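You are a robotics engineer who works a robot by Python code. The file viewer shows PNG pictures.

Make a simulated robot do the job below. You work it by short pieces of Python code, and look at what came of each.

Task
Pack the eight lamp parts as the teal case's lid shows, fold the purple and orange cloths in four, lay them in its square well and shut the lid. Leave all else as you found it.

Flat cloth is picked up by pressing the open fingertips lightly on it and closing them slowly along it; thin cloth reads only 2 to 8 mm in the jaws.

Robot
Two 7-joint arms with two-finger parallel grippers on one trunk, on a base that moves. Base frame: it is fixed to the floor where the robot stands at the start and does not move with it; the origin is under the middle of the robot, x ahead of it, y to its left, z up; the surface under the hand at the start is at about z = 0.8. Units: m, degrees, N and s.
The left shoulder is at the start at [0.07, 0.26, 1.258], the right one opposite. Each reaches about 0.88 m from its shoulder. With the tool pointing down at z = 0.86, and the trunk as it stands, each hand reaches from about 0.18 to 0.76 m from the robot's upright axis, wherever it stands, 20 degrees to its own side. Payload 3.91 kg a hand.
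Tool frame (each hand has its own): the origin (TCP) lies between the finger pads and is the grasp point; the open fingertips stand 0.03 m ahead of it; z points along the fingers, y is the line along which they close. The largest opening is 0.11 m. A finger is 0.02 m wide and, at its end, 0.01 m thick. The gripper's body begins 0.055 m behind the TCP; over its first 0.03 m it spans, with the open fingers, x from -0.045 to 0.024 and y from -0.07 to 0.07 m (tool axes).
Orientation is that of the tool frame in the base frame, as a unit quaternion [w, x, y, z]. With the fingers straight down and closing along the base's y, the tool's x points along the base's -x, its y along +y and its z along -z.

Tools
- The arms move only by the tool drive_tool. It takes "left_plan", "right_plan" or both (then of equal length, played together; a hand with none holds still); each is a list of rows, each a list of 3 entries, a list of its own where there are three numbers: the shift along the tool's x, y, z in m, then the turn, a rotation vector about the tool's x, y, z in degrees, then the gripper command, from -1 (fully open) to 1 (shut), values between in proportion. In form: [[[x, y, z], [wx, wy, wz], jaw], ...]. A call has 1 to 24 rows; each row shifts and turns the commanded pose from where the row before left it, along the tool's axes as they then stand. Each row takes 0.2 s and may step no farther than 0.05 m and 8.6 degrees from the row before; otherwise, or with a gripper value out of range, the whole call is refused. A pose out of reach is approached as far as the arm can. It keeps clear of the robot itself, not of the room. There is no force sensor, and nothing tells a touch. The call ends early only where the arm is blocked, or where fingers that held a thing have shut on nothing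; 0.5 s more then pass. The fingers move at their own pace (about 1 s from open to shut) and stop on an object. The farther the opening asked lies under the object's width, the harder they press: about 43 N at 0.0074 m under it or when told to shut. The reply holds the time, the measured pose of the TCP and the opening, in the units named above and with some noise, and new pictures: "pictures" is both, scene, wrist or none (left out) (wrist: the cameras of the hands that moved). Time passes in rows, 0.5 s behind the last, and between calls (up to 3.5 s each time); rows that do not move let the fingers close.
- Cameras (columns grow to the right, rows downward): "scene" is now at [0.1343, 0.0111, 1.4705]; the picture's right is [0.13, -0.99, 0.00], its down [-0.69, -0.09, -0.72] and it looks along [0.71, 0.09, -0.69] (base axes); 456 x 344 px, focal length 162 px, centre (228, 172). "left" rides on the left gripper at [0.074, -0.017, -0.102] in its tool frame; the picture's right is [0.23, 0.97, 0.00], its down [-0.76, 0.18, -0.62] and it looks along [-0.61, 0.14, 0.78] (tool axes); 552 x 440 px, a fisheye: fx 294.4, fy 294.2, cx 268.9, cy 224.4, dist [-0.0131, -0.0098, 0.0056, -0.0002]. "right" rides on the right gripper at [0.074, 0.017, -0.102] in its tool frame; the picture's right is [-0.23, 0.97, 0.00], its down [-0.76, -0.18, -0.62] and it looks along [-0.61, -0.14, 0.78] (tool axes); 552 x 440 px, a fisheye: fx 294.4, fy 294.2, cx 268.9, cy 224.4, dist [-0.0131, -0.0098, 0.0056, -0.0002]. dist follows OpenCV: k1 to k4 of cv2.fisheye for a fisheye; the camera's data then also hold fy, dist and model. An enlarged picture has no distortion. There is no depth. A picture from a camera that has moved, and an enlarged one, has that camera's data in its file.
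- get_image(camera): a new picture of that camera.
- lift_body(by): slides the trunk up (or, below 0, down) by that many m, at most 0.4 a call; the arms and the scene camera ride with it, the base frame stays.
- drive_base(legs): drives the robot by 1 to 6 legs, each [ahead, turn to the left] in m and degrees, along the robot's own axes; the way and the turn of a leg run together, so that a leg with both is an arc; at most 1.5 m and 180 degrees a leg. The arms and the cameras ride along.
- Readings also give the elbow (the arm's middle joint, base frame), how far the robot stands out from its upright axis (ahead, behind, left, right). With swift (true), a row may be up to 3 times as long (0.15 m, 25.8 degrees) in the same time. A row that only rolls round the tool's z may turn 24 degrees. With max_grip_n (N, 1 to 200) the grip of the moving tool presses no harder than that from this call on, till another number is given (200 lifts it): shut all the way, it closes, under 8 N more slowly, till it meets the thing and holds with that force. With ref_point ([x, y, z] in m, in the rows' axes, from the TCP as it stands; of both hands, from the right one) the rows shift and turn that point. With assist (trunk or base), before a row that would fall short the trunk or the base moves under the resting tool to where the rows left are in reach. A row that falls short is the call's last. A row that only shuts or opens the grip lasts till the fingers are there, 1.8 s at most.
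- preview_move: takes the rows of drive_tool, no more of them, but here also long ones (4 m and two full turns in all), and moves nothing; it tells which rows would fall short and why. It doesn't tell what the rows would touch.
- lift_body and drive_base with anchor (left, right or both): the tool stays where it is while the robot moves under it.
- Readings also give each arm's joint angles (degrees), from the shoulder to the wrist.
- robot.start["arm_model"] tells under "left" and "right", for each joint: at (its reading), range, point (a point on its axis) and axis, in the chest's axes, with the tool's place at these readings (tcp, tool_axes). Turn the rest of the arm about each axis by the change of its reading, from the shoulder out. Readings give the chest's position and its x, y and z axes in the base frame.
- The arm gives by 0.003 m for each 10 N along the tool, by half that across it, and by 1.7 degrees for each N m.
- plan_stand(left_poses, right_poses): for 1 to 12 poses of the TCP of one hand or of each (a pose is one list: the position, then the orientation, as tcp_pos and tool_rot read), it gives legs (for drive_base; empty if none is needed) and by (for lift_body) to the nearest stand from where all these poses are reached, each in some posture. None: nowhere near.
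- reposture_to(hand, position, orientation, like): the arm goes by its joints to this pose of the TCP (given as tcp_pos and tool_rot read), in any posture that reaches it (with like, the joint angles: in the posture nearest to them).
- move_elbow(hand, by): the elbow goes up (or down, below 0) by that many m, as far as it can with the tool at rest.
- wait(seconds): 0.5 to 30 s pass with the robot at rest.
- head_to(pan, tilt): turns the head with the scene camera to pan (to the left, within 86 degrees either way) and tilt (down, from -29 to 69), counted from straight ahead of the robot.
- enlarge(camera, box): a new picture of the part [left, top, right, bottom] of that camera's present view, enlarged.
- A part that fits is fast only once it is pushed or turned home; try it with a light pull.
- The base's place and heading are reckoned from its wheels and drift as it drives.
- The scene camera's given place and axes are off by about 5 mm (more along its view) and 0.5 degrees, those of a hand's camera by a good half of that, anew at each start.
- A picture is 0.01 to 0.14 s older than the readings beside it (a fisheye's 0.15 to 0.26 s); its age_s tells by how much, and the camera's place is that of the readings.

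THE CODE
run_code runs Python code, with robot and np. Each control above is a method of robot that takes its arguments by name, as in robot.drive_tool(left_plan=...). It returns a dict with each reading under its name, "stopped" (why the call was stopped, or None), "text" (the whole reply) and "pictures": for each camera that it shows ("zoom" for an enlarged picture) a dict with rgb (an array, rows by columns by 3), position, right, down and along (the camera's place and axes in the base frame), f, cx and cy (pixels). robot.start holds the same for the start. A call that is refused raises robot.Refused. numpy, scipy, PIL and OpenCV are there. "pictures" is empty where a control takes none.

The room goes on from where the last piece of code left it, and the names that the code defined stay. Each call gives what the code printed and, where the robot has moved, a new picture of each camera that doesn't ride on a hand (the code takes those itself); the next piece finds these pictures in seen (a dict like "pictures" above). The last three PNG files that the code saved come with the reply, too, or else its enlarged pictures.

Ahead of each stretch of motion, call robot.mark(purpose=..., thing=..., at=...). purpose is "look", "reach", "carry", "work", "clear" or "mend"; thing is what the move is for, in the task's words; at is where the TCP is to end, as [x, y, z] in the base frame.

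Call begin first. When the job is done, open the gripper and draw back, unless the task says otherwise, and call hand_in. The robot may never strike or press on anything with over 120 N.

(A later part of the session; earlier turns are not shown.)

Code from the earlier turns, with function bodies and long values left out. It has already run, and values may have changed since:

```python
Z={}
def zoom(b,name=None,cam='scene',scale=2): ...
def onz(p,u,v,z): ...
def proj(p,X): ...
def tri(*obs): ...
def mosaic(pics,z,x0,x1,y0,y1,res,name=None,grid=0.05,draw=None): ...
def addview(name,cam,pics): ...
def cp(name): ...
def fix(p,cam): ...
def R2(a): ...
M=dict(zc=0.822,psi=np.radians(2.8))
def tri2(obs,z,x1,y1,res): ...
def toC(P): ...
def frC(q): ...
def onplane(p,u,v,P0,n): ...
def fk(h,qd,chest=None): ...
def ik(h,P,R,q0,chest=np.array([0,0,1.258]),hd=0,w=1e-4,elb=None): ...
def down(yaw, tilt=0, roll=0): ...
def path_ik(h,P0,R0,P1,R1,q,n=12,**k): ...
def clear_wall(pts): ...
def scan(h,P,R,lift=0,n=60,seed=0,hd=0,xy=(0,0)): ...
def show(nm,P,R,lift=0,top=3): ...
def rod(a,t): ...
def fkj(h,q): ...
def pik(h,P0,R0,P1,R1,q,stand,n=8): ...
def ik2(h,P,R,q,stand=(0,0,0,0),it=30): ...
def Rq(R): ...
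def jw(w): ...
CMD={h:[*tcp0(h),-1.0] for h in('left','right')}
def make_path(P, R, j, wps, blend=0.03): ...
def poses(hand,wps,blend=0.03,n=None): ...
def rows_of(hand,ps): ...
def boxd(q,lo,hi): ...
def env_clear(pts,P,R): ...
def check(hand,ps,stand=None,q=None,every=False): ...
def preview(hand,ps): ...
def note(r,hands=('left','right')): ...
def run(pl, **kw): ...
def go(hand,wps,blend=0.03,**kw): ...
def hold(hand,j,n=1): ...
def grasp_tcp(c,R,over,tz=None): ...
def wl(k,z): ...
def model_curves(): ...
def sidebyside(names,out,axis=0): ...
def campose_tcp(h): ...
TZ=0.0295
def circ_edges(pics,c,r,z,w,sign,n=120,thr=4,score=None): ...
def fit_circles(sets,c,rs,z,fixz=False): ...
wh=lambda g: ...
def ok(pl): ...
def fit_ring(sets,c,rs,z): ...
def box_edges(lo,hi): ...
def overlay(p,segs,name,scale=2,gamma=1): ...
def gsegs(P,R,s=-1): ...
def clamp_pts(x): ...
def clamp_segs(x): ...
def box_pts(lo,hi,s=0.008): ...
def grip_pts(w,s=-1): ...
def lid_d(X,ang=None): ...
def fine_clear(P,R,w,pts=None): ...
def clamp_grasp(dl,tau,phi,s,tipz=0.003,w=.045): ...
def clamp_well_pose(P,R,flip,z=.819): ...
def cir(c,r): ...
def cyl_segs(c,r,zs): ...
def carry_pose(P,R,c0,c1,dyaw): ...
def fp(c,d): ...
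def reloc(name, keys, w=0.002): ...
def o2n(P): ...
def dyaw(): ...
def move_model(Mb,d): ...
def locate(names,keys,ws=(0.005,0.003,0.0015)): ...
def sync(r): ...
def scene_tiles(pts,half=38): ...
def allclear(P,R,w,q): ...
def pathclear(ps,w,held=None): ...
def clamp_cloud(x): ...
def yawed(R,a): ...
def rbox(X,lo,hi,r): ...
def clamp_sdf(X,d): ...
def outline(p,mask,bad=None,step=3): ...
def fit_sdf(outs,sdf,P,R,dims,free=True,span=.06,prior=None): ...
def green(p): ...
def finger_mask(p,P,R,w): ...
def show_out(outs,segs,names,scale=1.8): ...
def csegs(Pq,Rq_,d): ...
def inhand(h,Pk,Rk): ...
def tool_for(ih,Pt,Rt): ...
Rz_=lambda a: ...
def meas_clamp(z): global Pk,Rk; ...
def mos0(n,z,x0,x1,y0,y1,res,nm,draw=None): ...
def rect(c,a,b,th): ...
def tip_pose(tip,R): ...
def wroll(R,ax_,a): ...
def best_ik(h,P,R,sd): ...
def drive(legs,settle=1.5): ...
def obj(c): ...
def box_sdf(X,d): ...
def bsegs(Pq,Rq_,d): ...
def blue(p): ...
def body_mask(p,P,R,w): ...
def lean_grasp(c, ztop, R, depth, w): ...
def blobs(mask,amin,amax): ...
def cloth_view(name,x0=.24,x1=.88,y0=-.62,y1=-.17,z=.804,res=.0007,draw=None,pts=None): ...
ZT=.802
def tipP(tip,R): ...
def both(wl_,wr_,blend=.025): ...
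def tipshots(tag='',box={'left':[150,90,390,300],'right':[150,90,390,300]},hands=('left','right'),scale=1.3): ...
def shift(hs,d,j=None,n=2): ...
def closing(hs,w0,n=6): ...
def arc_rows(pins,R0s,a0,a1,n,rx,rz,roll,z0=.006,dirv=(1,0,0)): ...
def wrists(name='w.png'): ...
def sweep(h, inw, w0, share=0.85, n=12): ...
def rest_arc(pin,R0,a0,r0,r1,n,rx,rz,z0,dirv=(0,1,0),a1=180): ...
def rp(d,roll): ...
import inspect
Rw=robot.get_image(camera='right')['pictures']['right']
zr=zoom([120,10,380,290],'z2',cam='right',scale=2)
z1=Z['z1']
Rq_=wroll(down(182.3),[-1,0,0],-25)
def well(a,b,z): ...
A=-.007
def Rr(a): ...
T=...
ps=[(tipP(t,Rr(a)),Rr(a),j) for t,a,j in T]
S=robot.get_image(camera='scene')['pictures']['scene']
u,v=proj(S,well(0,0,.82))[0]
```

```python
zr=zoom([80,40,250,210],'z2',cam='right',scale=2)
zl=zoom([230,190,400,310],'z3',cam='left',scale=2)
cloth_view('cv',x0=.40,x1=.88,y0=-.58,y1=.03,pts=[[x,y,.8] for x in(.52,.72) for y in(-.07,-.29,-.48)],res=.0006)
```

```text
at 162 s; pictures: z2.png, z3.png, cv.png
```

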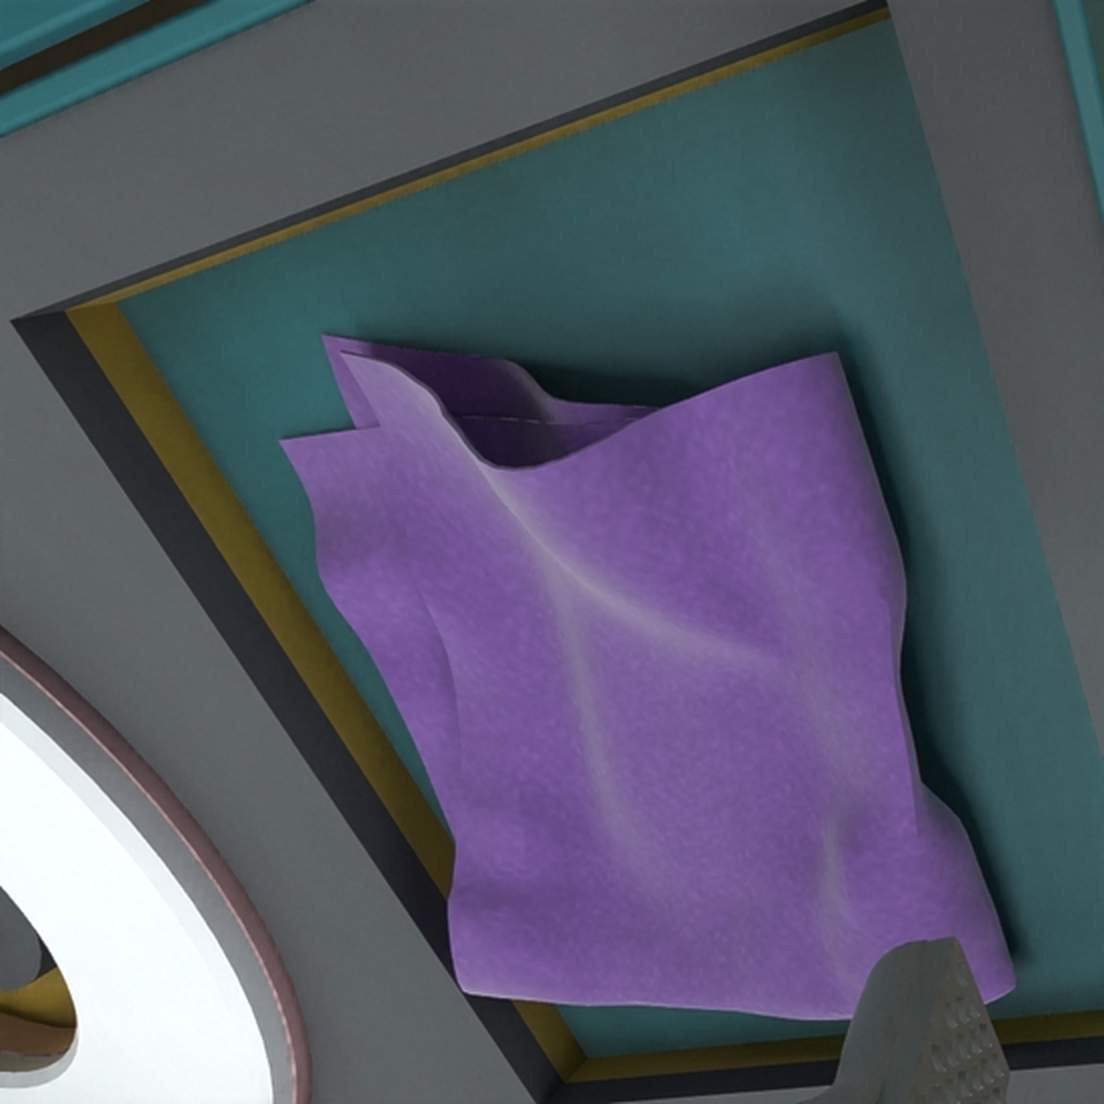

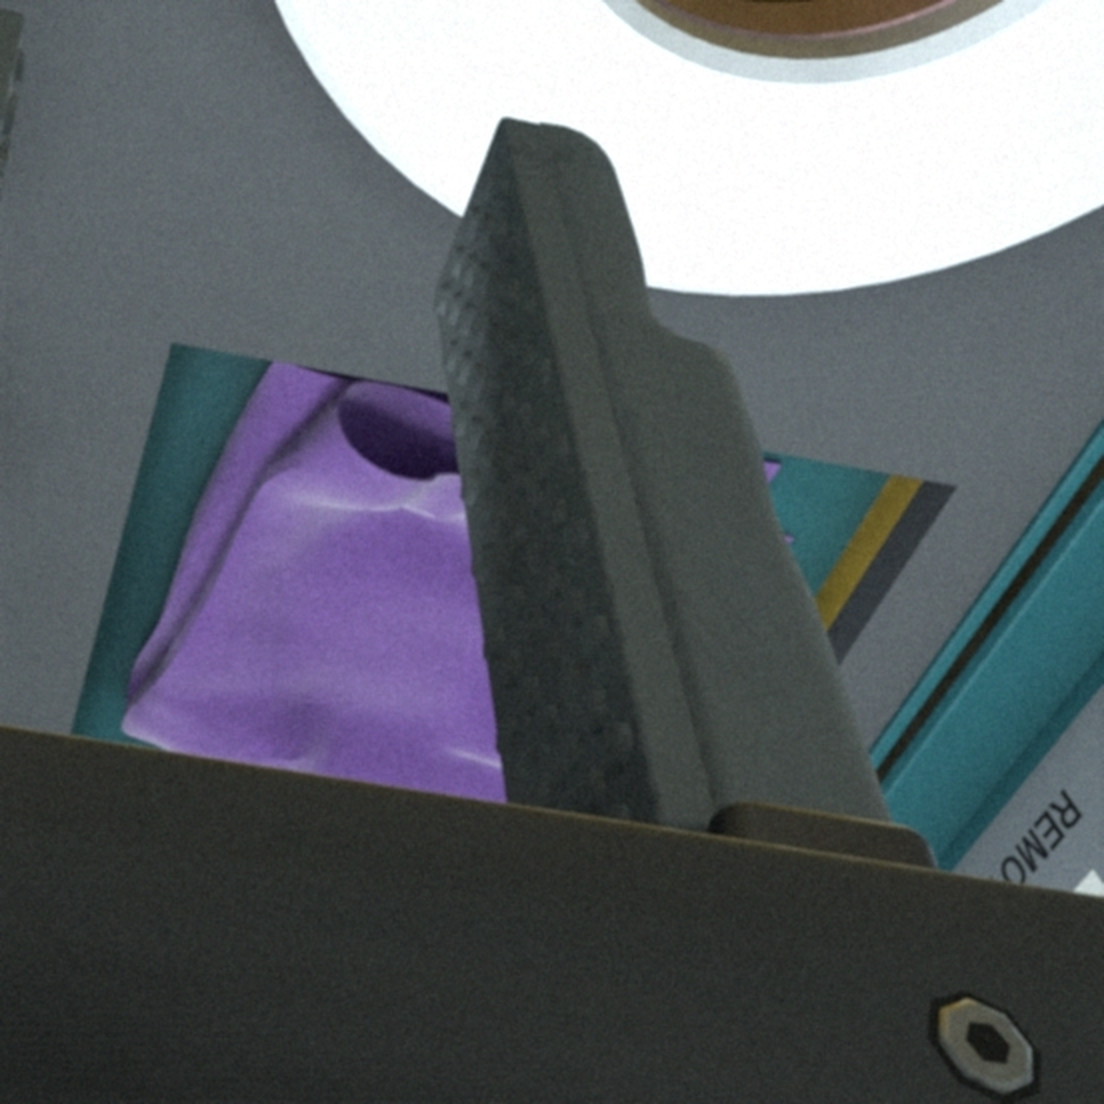

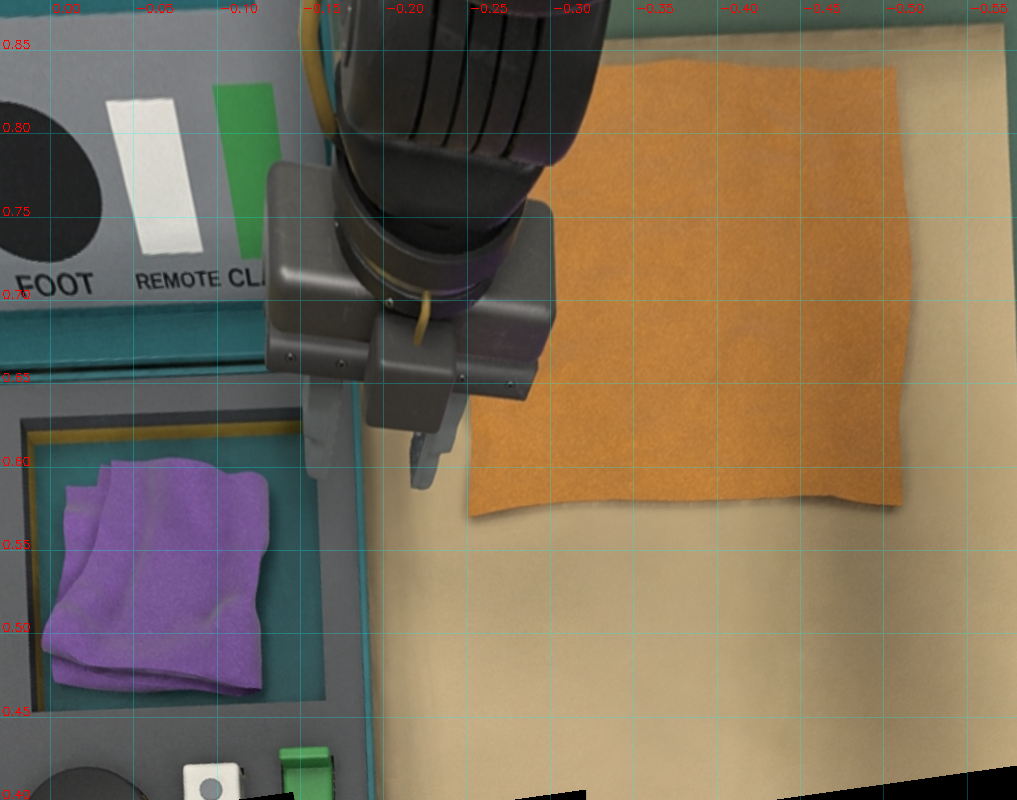

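```python
z1=Z['z1'];zr=Z['z2']
for a,b in [((505,220),(510,468)),((425,214),(342,352)),((353,237),(280,441)),((408,217),(324,335)),((252,430),(463,990)),((630,256),(836,352))]:
    X,e=tri((fix(z1,'scene'),a[0]/2,a[1]/2),(fix(zr,'right'),b[0]/2,b[1]/2));print(X.round(4),np.round(e,4))
RL=down(-89);RR_=down(91)
pl_=np.array([.600,-.265,ZT]);pr_=np.array([.604,-.497,ZT])
w0=jw(.036)
wl_=[([.45,-.02,.99],RL,w0,.045),([.56,-.245,.935],RL,w0,.045),(tipP(pl_+[-.003,0,.05],RL),RL,w0,.03),(tipP(pl_+[0,0,.018],RL),RL,w0,.016)]
Rm=down(115)
wr_=[([.575,-.45,.94],Rm,w0,.045),(tipP(pr_+[-.003,0,.05],RR_),RR_,w0,.03),(tipP(pr_+[0,0,.018],RR_),RR_,w0,.016)]
pl=both(wl_,wr_,.04)
ql=check('left',pl['left']);qr=check('right',pl['right']);ok(pl)
print([round(float(np.linalg.norm(a[0]-b[0])),3) for a,b in zip(pl['left'],pl['right'])])
print(min(fine_clear(P,R,.036)['lid'] for P,R,j in pl['left']))
```

```text
[ 0.5766 -0.0831  0.8445] [0.0015 0.0015]
[ 0.5953 -0.0404  0.8164] [0.0001 0.0001]
[ 0.5845 -0.0105  0.809 ] [0.0002 0.0002]
[ 0.5983 -0.031   0.8081] [0. 0.]
[ 0.4785 -0.005   0.835 ] [0.0012 0.0012]
[ 0.5807 -0.1336  0.8236] [0.0015 0.0015]
left 15 rows; ikerr 0.0001 q [  85.  -16. -126.   45.  -61.   20.   69.] elbow [ 0.435 -0.114  1.208] {'lid': 0.041, 'lwall': 0.257, 'bwall': 0.183, 'table': 0.075}
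right 15 rows; ikerr 0.0001 q [  86.   24. -116.   74.  -62.    4.   51.] elbow [ 0.442 -0.631  1.222] {'lid': 0.075, 'lwall': 0.818, 'bwall': 0.188, 'table': 0.075}
[0.347, 0.332, 0.318, 0.303, 0.289, 0.275, 0.262, 0.249, 0.237, 0.22, 0.221, 0.227, 0.232, 0.232, 0.232]
0.05608065205159646
at 162 s; pictures: scene
```

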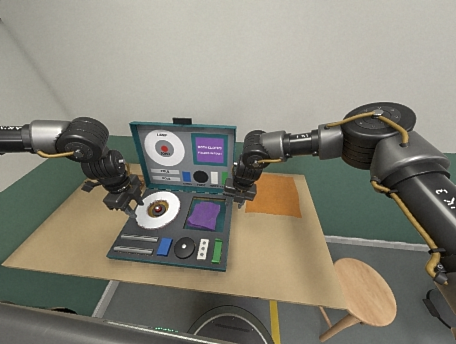

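```python
robot.mark(purpose='reach',thing='orange cloth',at=[.604,-.497,.83])
r=run({h:p+p[-1:] for h,p in pl.items()})
L_,R_=wrists()
a=mosaic([fix(zoom([130,40,420,330],cam='left'),'left')],.804,.53,.68,-.34,-.19,.00025,'ml',grid=.01,draw=[[[pl_[0]+dx,pl_[1]-.01],[pl_[0]+dx,pl_[1]+.01]] for dx in(-.028,-.018,.018,.028)])
b=mosaic([fix(zoom([130,40,420,330],cam='right'),'right')],.804,.53,.68,-.57,-.42,.00025,'mr',grid=.01,draw=[[[pr_[0]+dx,pr_[1]-.01],[pr_[0]+dx,pr_[1]+.01]] for dx in(-.028,-.018,.018,.028)])
```

```text
left tcp [ 0.5994 -0.2646  0.8495] off mm [-0.6  0.4 -0. ] deg [ 0.16  0.   -0.03] w 0.0361 q [84.4, -16.5, -125.6, 44.2, -61.2, 19.4, 68.0] elbow [0.435, -0.114, 1.208]
right tcp [ 0.6032 -0.4974  0.849 ] off mm [-0.8 -0.4 -0.5] deg [-0.08  0.08 -0.11] w 0.0363 q [85.7, 24.0, -115.6, 73.3, -62.8, 3.8, 50.6] elbow [0.442, -0.631, 1.221]
t 165.9 stopped: None out [0.64, 0.28, 0.33, 0.47] stand [ 0.0139 -0.246   0.4183  0.003 ]
at 166 s; pictures: scene, w.png, ml.png, mr.png
```

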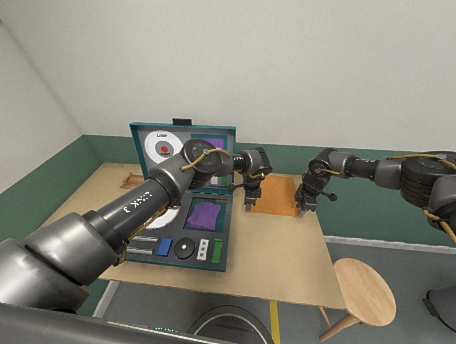

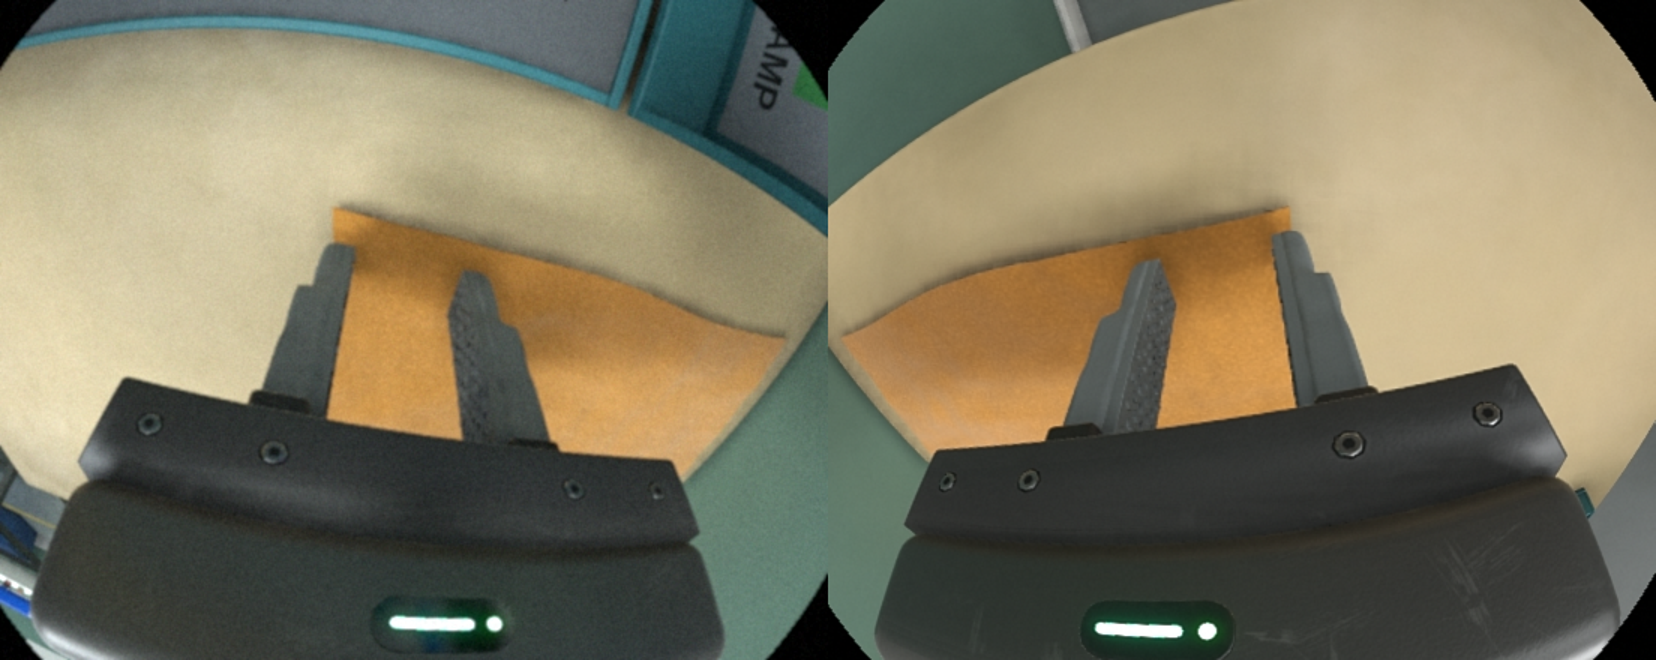

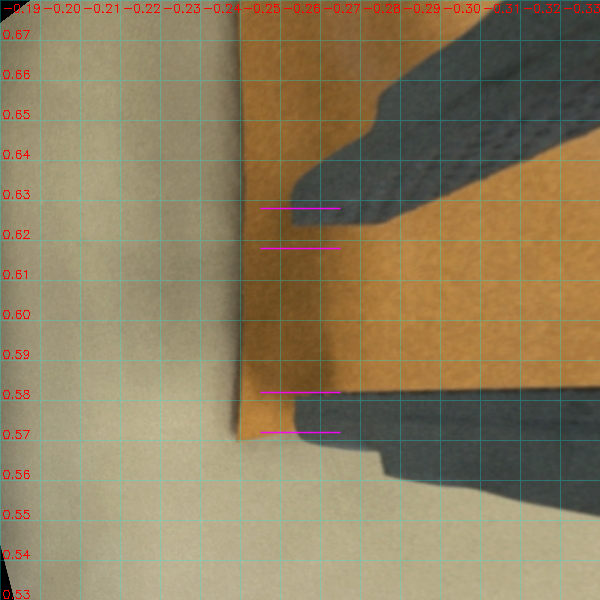

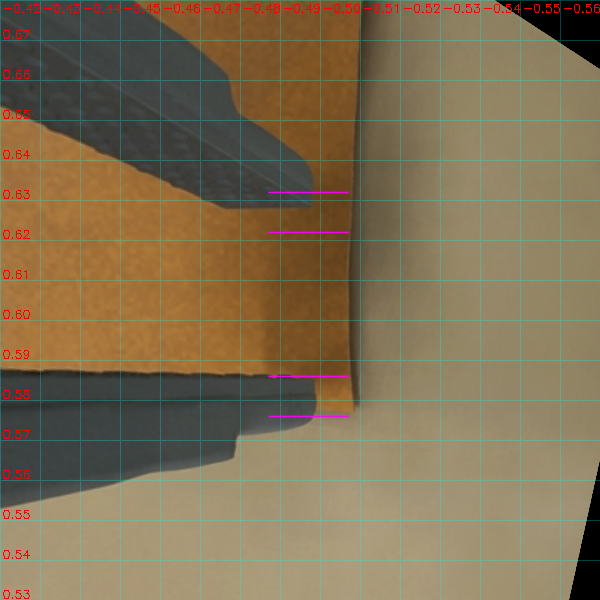

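```python
pins={'left':np.array([.5985,-.264,ZT]),'right':np.array([.604,-.495,ZT])};R0s={'left':RL,'right':RR_}
pl={h:[(tipP(pins[h]+[0,0,dz],R0s[h]),R0s[h],w0) for dz in(.009,.002,-.0023,-.0023)] for h in pins}
robot.mark(purpose='reach',thing='orange cloth',at=[.604,-.495,.829])
r=run(pl)
r=run(closing(['left','right'],.036),max_grip_n=30)
wrists()
cloth_view('cv',x0=.50,x1=.88,y0=-.58,y1=-.17,pts=[[x,y,.8] for x in(.55,.72) for y in(-.29,-.48)],res=.0005)
```

```text
left tcp [ 0.5984 -0.2636  0.8315] off mm [-0.1  0.4  2.3] deg [ 0.08 -0.08 -0.03] w 0.0361 q [81.9, -17.4, -127.2, 41.0, -60.0, 19.7, 66.9] elbow [0.43, -0.12, 1.193]
right tcp [ 0.6034 -0.4956  0.8312] off mm [-0.6 -0.6  2. ] deg [-0.16 -0.   -0.19] w 0.0363 q [83.6, 22.9, -115.9, 70.7, -61.4, 3.3, 49.5] elbow [0.442, -0.625, 1.208]
t 166.9 stopped: None out [0.64, 0.28, 0.33, 0.46] stand [ 0.0126 -0.2459  0.4183  0.0032]
left tcp [ 0.5983 -0.2638  0.8315] off mm [-0.2  0.2  2.3] deg [-0.08 -0.24 -0.03] w 0.002 q [82.0, -17.1, -126.7, 41.5, -59.9, 19.2, 66.9] elbow [0.431, -0.118, 1.193]
right tcp [ 0.6027 -0.495   0.8312] off mm [-1.3  0.   2. ] deg [-0.16 -0.   -0.03] w 0.002 q [83.6, 22.9, -115.8, 71.0, -61.5, 3.1, 49.6] elbow [0.442, -0.625, 1.208]
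t 170.5 stopped: None out [0.64, 0.28, 0.33, 0.46] stand [ 0.0129 -0.2461  0.424   0.003 ]
at 171 s; pictures: scene, w.png, cv.png
```

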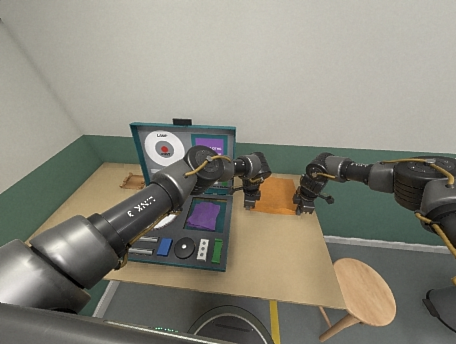

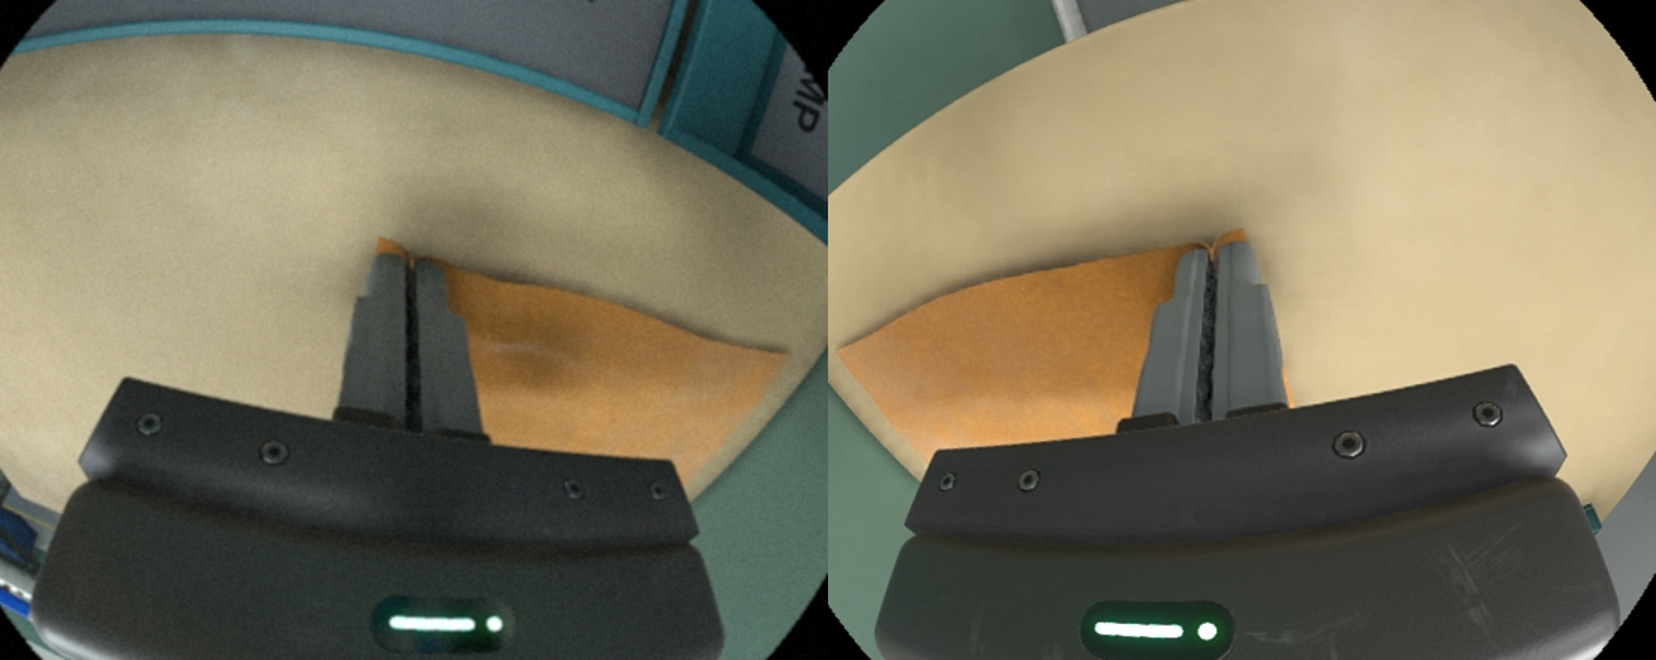

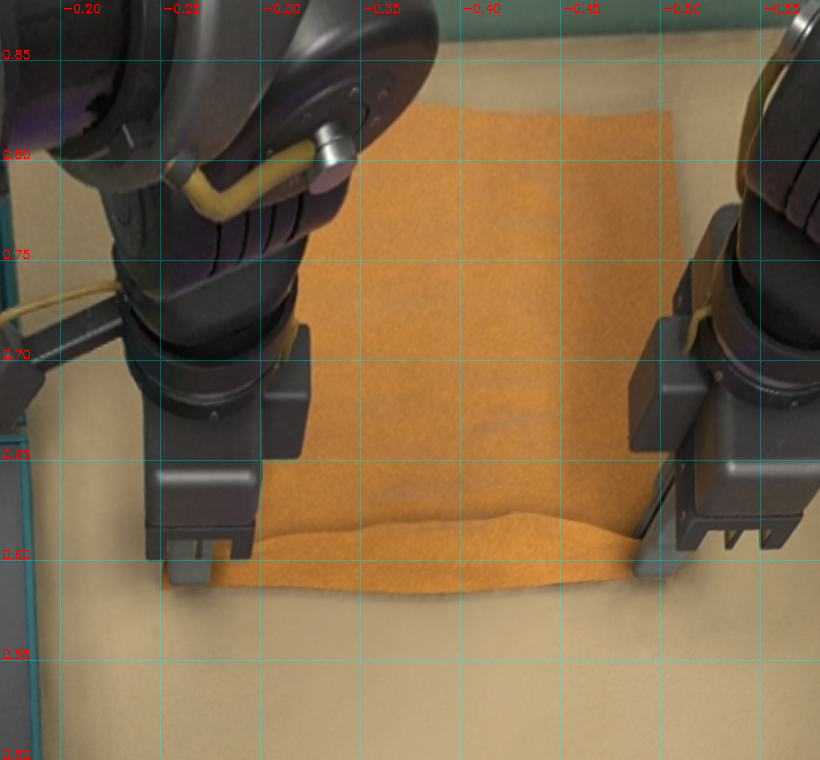

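```python
pins={h:pins[h]+[-.288,0,0] for h in pins}
W={h:[(tipP(pins[h]+[.28,0,.008],R0s[h]),R0s[h],1,.012),(tipP(pins[h]+[.03,0,.008],R0s[h]),R0s[h],1,.028),(tipP(pins[h]+[0,0,.005],R0s[h]),R0s[h],1,.016)] for h in pins}
pl=both(W['left'],W['right'],.008)
ql=check('left',pl['left']);qr=check('right',pl['right']);ok(pl)
robot.mark(purpose='carry',thing='orange cloth',at=[float(t) for t in pl['right'][-1][0]])
r=run({h:p+p[-1:] for h,p in pl.items()})
L_,R_=wrists()
cloth_view('cv',x0=.24,x1=.62,y0=-.58,y1=-.17,pts=[[x,y,.8] for x in(.33,.48) for y in(-.29,-.48)],res=.0005)
```

```text
left 13 rows; ikerr 0.0000 q [  79.  -11. -115.  111.  -72.  -18.  122.] elbow [ 0.438 -0.083  1.178] {'lid': 0.042, 'lwall': 0.589, 'bwall': 0.188, 'table': 0.059}
right 13 rows; ikerr 0.0000 q [  78.   36. -120.  135.  -69.  -33.   95.] elbow [ 0.397 -0.705  1.179] {'lid': 0.264, 'lwall': 1.087, 'bwall': 0.191, 'table': 0.059}
left tcp [ 0.3105 -0.2629  0.836 ] off mm [-0.   1.1 -0.5] deg [-0.16 -0.   -0.03] w 0.002 q [80.4, -11.7, -117.1, 111.2, -69.6, -17.8, 122.6] elbow [0.44, -0.087, 1.186]
right tcp [ 0.315  -0.4949  0.8361] off mm [-1.   0.1 -0.4] deg [-0.24  0.08 -0.03] w 0.002 q [78.2, 35.5, -120.7, 135.1, -68.9, -32.9, 95.5] elbow [0.401, -0.701, 1.179]
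t 173.7 stopped: None out [0.5, 0.28, 0.33, 0.54] stand [ 0.0141 -0.2464  0.424   0.0032]
at 174 s; pictures: scene, w.png, cv.png
```

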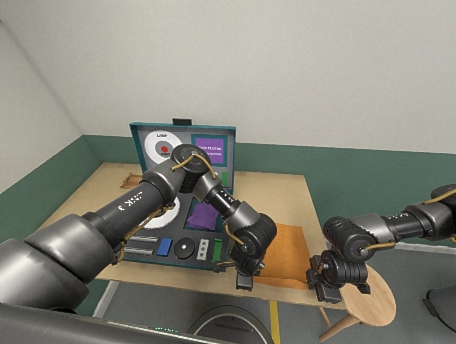

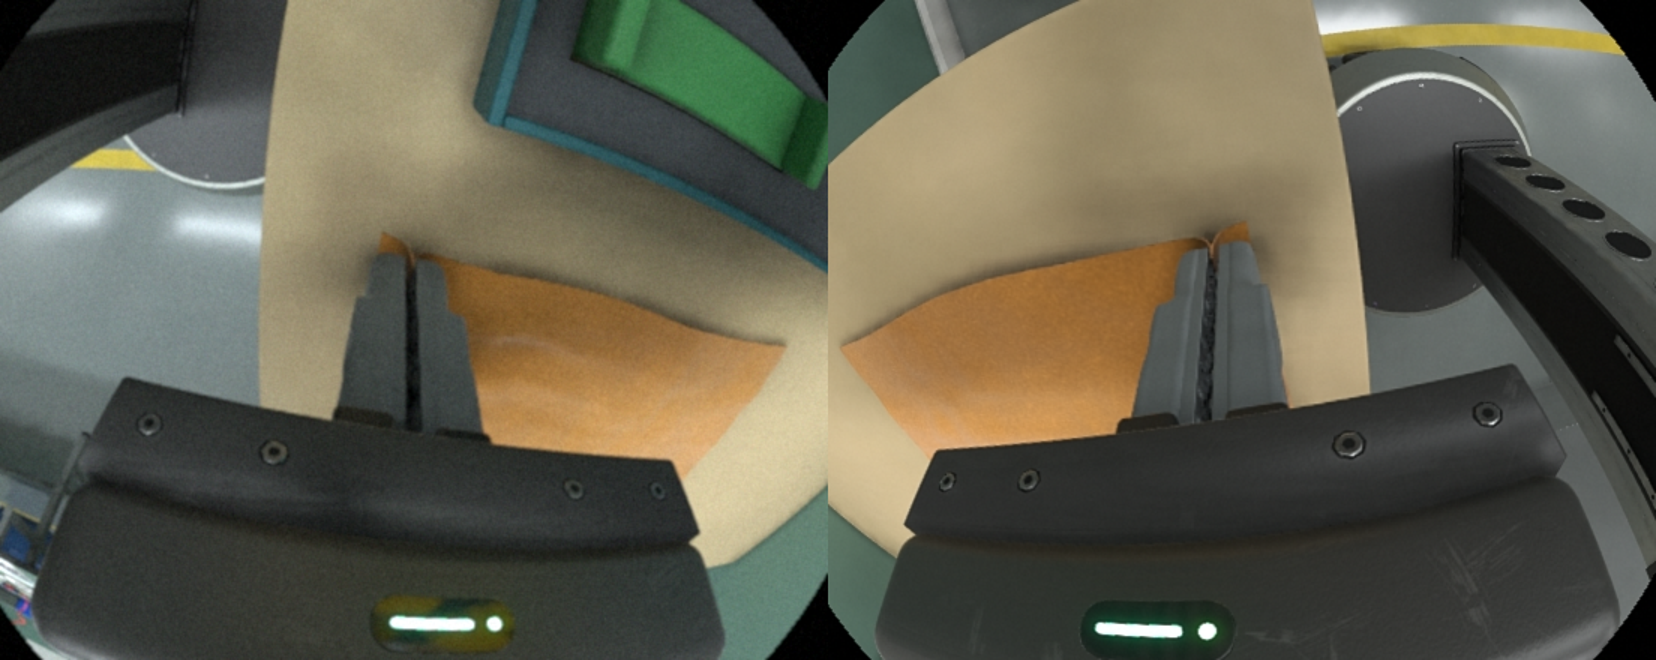

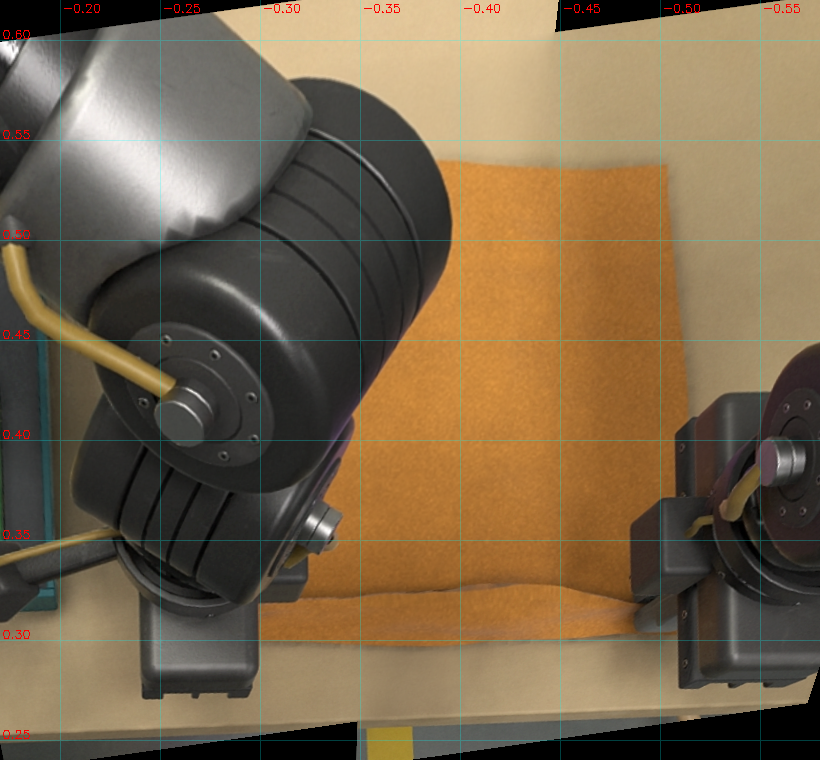

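```python
print(onz(fix(L_,'left'),786/1.5,346/1.5,.804),onz(fix(R_,'right'),(842-828)/1.5,346/1.5,.804))
print(onz(fix(L_,'left'),383/1.5,233/1.5,.806),onz(fix(R_,'right'),(1246-828)/1.5,221/1.5,.806))
RX=.087
a=arc_rows(pins,R0s,0,np.pi/2,7,RX,.08,24,z0=.012);b=arc_rows(pins,R0s,np.pi/2,np.pi,7,RX,.08,24,z0=.012)
pl={h:a[h]+b[h] for h in pins}
for h in pl: print([ (P+R[:,2]*TZ).round(3).tolist() for P,R,j in pl[h]][::2]);check(h,pl[h])
ok(pl)
```

```text
[ 0.5271 -0.2425  0.804 ] [ 0.5353 -0.5023  0.804 ]
[ 0.2997 -0.2464  0.806 ] [ 0.3044 -0.5099  0.806 ]
[[0.313, -0.264, 0.821], [0.329, -0.264, 0.854], [0.36, -0.264, 0.878], [0.398, -0.264, 0.888], [0.435, -0.264, 0.882], [0.466, -0.264, 0.861], [0.482, -0.264, 0.831]]
left 14 rows; ikerr 0.0001 q [  82.  -17. -127.   47.  -68.   39.   68.] elbow [ 0.432 -0.118  1.196] {'lid': 0.086, 'lwall': 0.583, 'bwall': 0.221, 'table': 0.035}
[[0.318, -0.495, 0.821], [0.335, -0.495, 0.854], [0.365, -0.495, 0.878], [0.403, -0.495, 0.888], [0.441, -0.495, 0.882], [0.471, -0.495, 0.861], [0.488, -0.495, 0.831]]
right 14 rows; ikerr 0.0000 q [  85.   21. -121.   75.  -71.   23.   52.] elbow [ 0.446 -0.617  1.214] {'lid': 0.268, 'lwall': 1.083, 'bwall': 0.221, 'table': 0.035}
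at 174 s; pictures: scene
```

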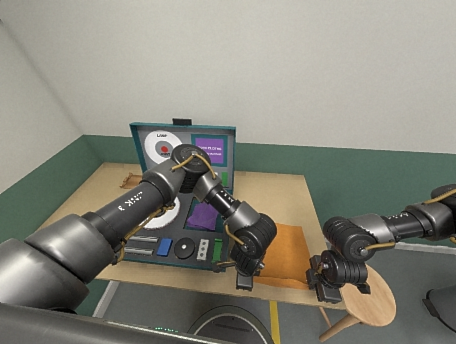

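```python
dv=np.array([1,.036,0]);dv/=np.linalg.norm(dv)
pl={}
for h,RX in (('left',.083),('right',.086)):
    pl[h]=arc_rows({h:pins[h]},R0s,0,np.pi,14,RX,.078,24,z0=.012,dirv=dv)[h]
ok(pl)
robot.mark(purpose='work',thing='orange cloth',at=[float(t) for t in pl['right'][-1][0]])
r=run({h:p+p[-1:] for h,p in pl.items()})
L_,R_=wrists()
cloth_view('cv',x0=.30,x1=.62,y0=-.58,y1=-.17,pts=[[x,y,.8] for x in(.36,.5) for y in(-.29,-.48)],res=.0005)
```

```text
left tcp [ 0.4877 -0.257   0.8414] off mm [-0.7  0.6  0.5] deg [ 0.13 -0.48 -0.2 ] w 0.002 q [82.8, -13.1, -122.8, 54.6, -67.7, 33.9, 70.2] elbow [0.44, -0.094, 1.198]
right tcp [ 0.4986 -0.4883  0.8408] off mm [-1.3  0.1 -0.1] deg [-0.04 -0.24  0.17] w 0.002 q [84.6, 21.1, -119.7, 76.1, -72.4, 21.5, 53.3] elbow [0.446, -0.614, 1.211]
t 177.2 stopped: None out [0.63, 0.28, 0.33, 0.45] stand [ 0.0138 -0.2461  0.424   0.0024]
at 177 s; pictures: scene, w.png, cv.png
```

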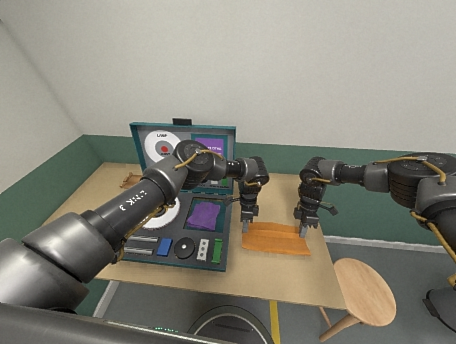

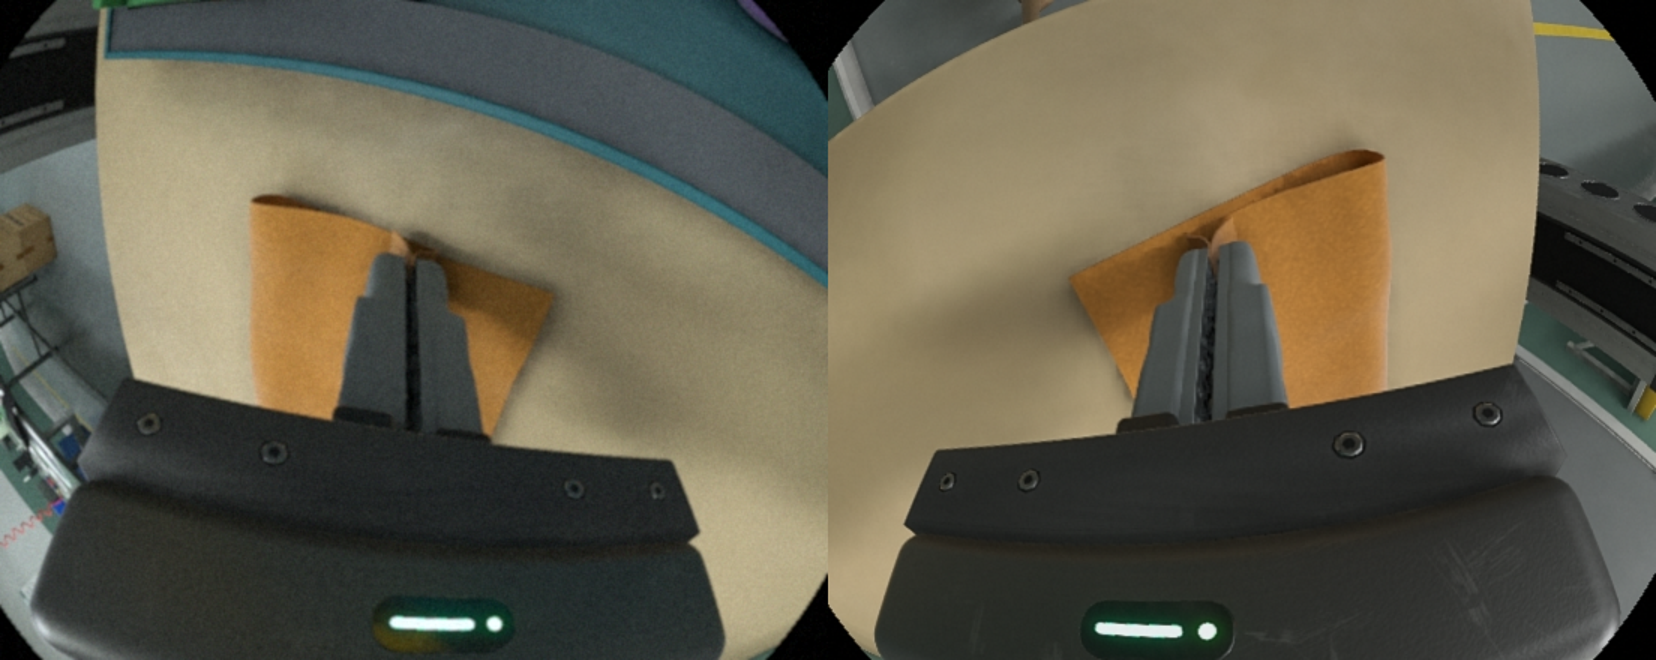

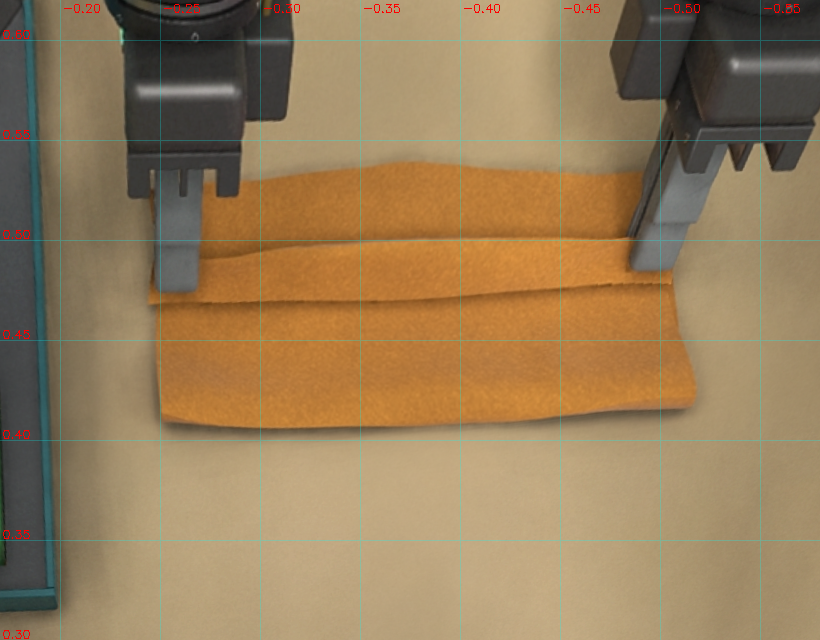

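```python
zl=zoom([150,100,390,260],'z2',cam='left',scale=2);zr=zoom([140,70,390,240],'z3',cam='right',scale=2)
print(onz(fix(L_,'left'),552/1.5,296/1.5,.804),onz(fix(R_,'right'),(1070-828)/1.5,279/1.5,.804))
for z in(.806,.81):print(onz(fix(L_,'left'),251/1.5,201/1.5,z),onz(fix(R_,'right'),(1384-828)/1.5,158/1.5,z))
print({h:CMD[h][0]+CMD[h][1][:,2]*TZ for h in CMD})
S=robot.get_image(camera='scene')['pictures']['scene']
u,v=proj(S,[.47,-.38,.81])[0];zoom([int(u-44),int(v-33),int(u+44),int(v+33)],'z1',scale=2)
```

```text
[ 0.526  -0.2435  0.804 ] [ 0.5364 -0.5025  0.804 ]
[ 0.3995 -0.2559  0.806 ] [ 0.4083 -0.5062  0.806 ]
[ 0.4027 -0.2536  0.81  ] [ 0.4117 -0.5077  0.81  ]
{'left': array([ 0.4764, -0.258 ,  0.814 ]), 'right': array([ 0.4879, -0.4888,  0.814 ])}
at 177 s; pictures: z2.png, z3.png, z1.png
```

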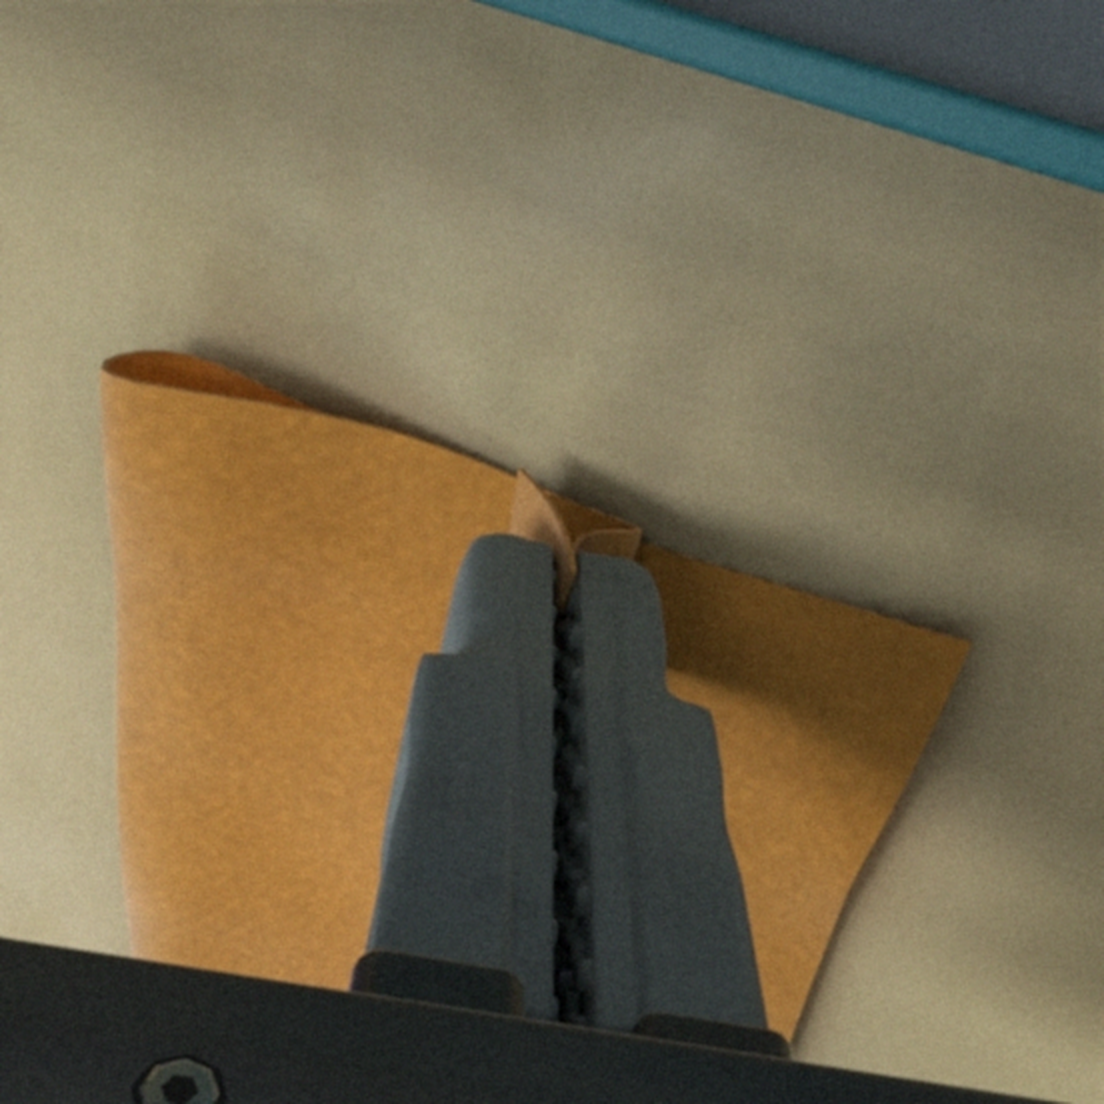

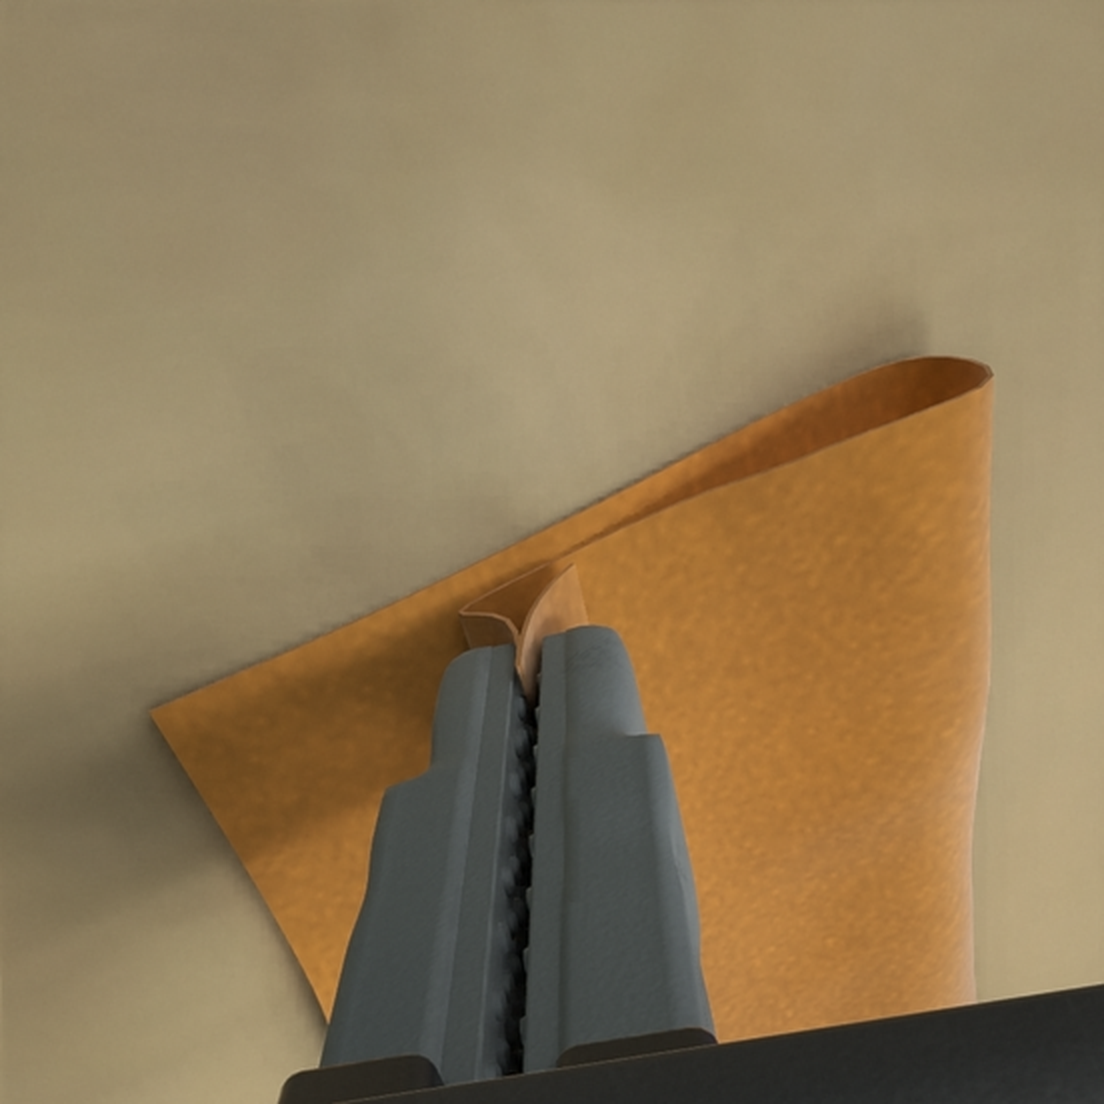

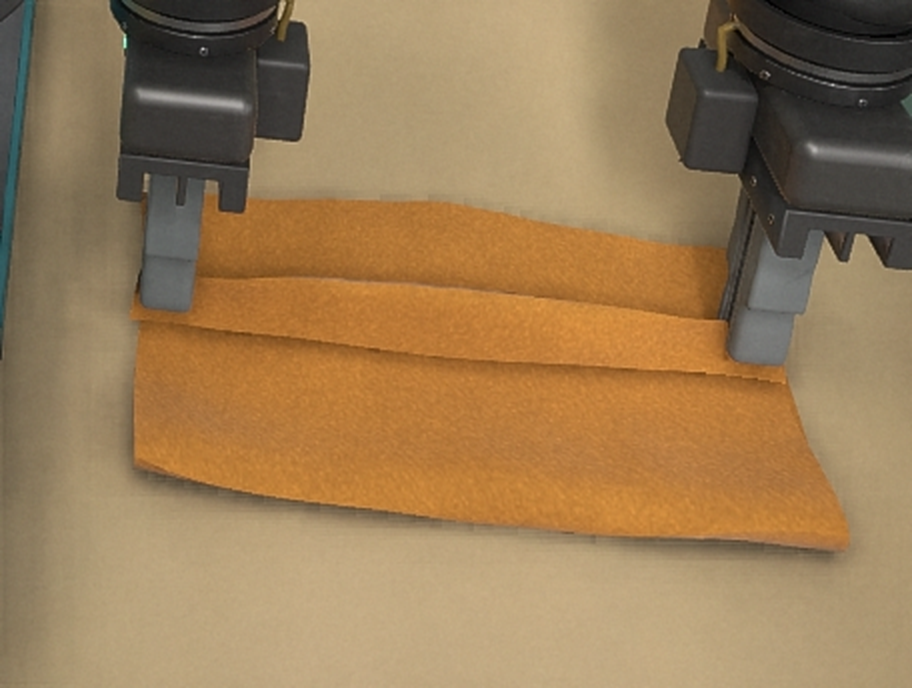

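```python
for a,b,cam,zz in [((136,463),(103,367),'left',zl),((849,545),(993,373),'right',zr)]:
    print(tri((fix(Z['z1'],'scene'),a[0]/2,a[1]/2),(fix(zz,cam),b[0]/2,b[1]/2)))
pl={}
for h in pins:
    t0=CMD[h][0]+CMD[h][1][:,2]*TZ
    T=[(-.006,0,24,1),(-.011,0,24,1),(-.011,.002,24,jw(.016)),(-.011,.006,23,jw(.03)),(-.009,.014,21,jw(.04)),(-.006,.03,18,jw(.04)),(-.003,.055,13,jw(.04)),(-.003,.08,8,jw(.04)),(-.003,.09,6,jw(.04))]
    pl[h]=[]
    for dx,dz,ro,j in T:
        R=wroll(R0s[h],[0,1,0],ro);pl[h].append((tipP(t0+[dx,0,dz],R),R,j))
ok(pl)
robot.mark(purpose='clear',thing='orange cloth',at=[float(t) for t in pl['right'][-1][0]])
r=run({h:p+p[-1:] for h,p in pl.items()})
L_,R_=wrists()
cloth_view('cv',x0=.30,x1=.62,y0=-.58,y1=-.17,pts=[[x,y,.8] for x in(.36,.5) for y in(-.29,-.48)],res=.0005)
```

```text
(array([ 0.407 , -0.2507,  0.8152]), [0.00010270412206453763, 0.00010270412206450133])
(array([ 0.4149, -0.5109,  0.8156]), [0.001196782516719346, 0.0011967825167194931])
left tcp [ 0.4765 -0.2574  0.9336] off mm [0.  0.6 0.3] deg [-0.13  0.08  0.14] w 0.0396 q [94.7, -4.0, -110.6, 88.1, -68.9, 11.4, 92.9] elbow [0.457, -0.038, 1.279]
right tcp [ 0.487  -0.4894  0.9332] off mm [-1.  -0.6 -0.1] deg [ 0.02 -0.24 -0.19] w 0.0396 q [96.0, 33.4, -113.2, 107.7, -71.2, 4.3, 72.7] elbow [0.418, -0.688, 1.282]
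t 179.8 stopped: None out [0.54, 0.28, 0.32, 0.52] stand [ 0.0138 -0.2465  0.424   0.0008]
at 180 s; pictures: scene, w.png, cv.png
```

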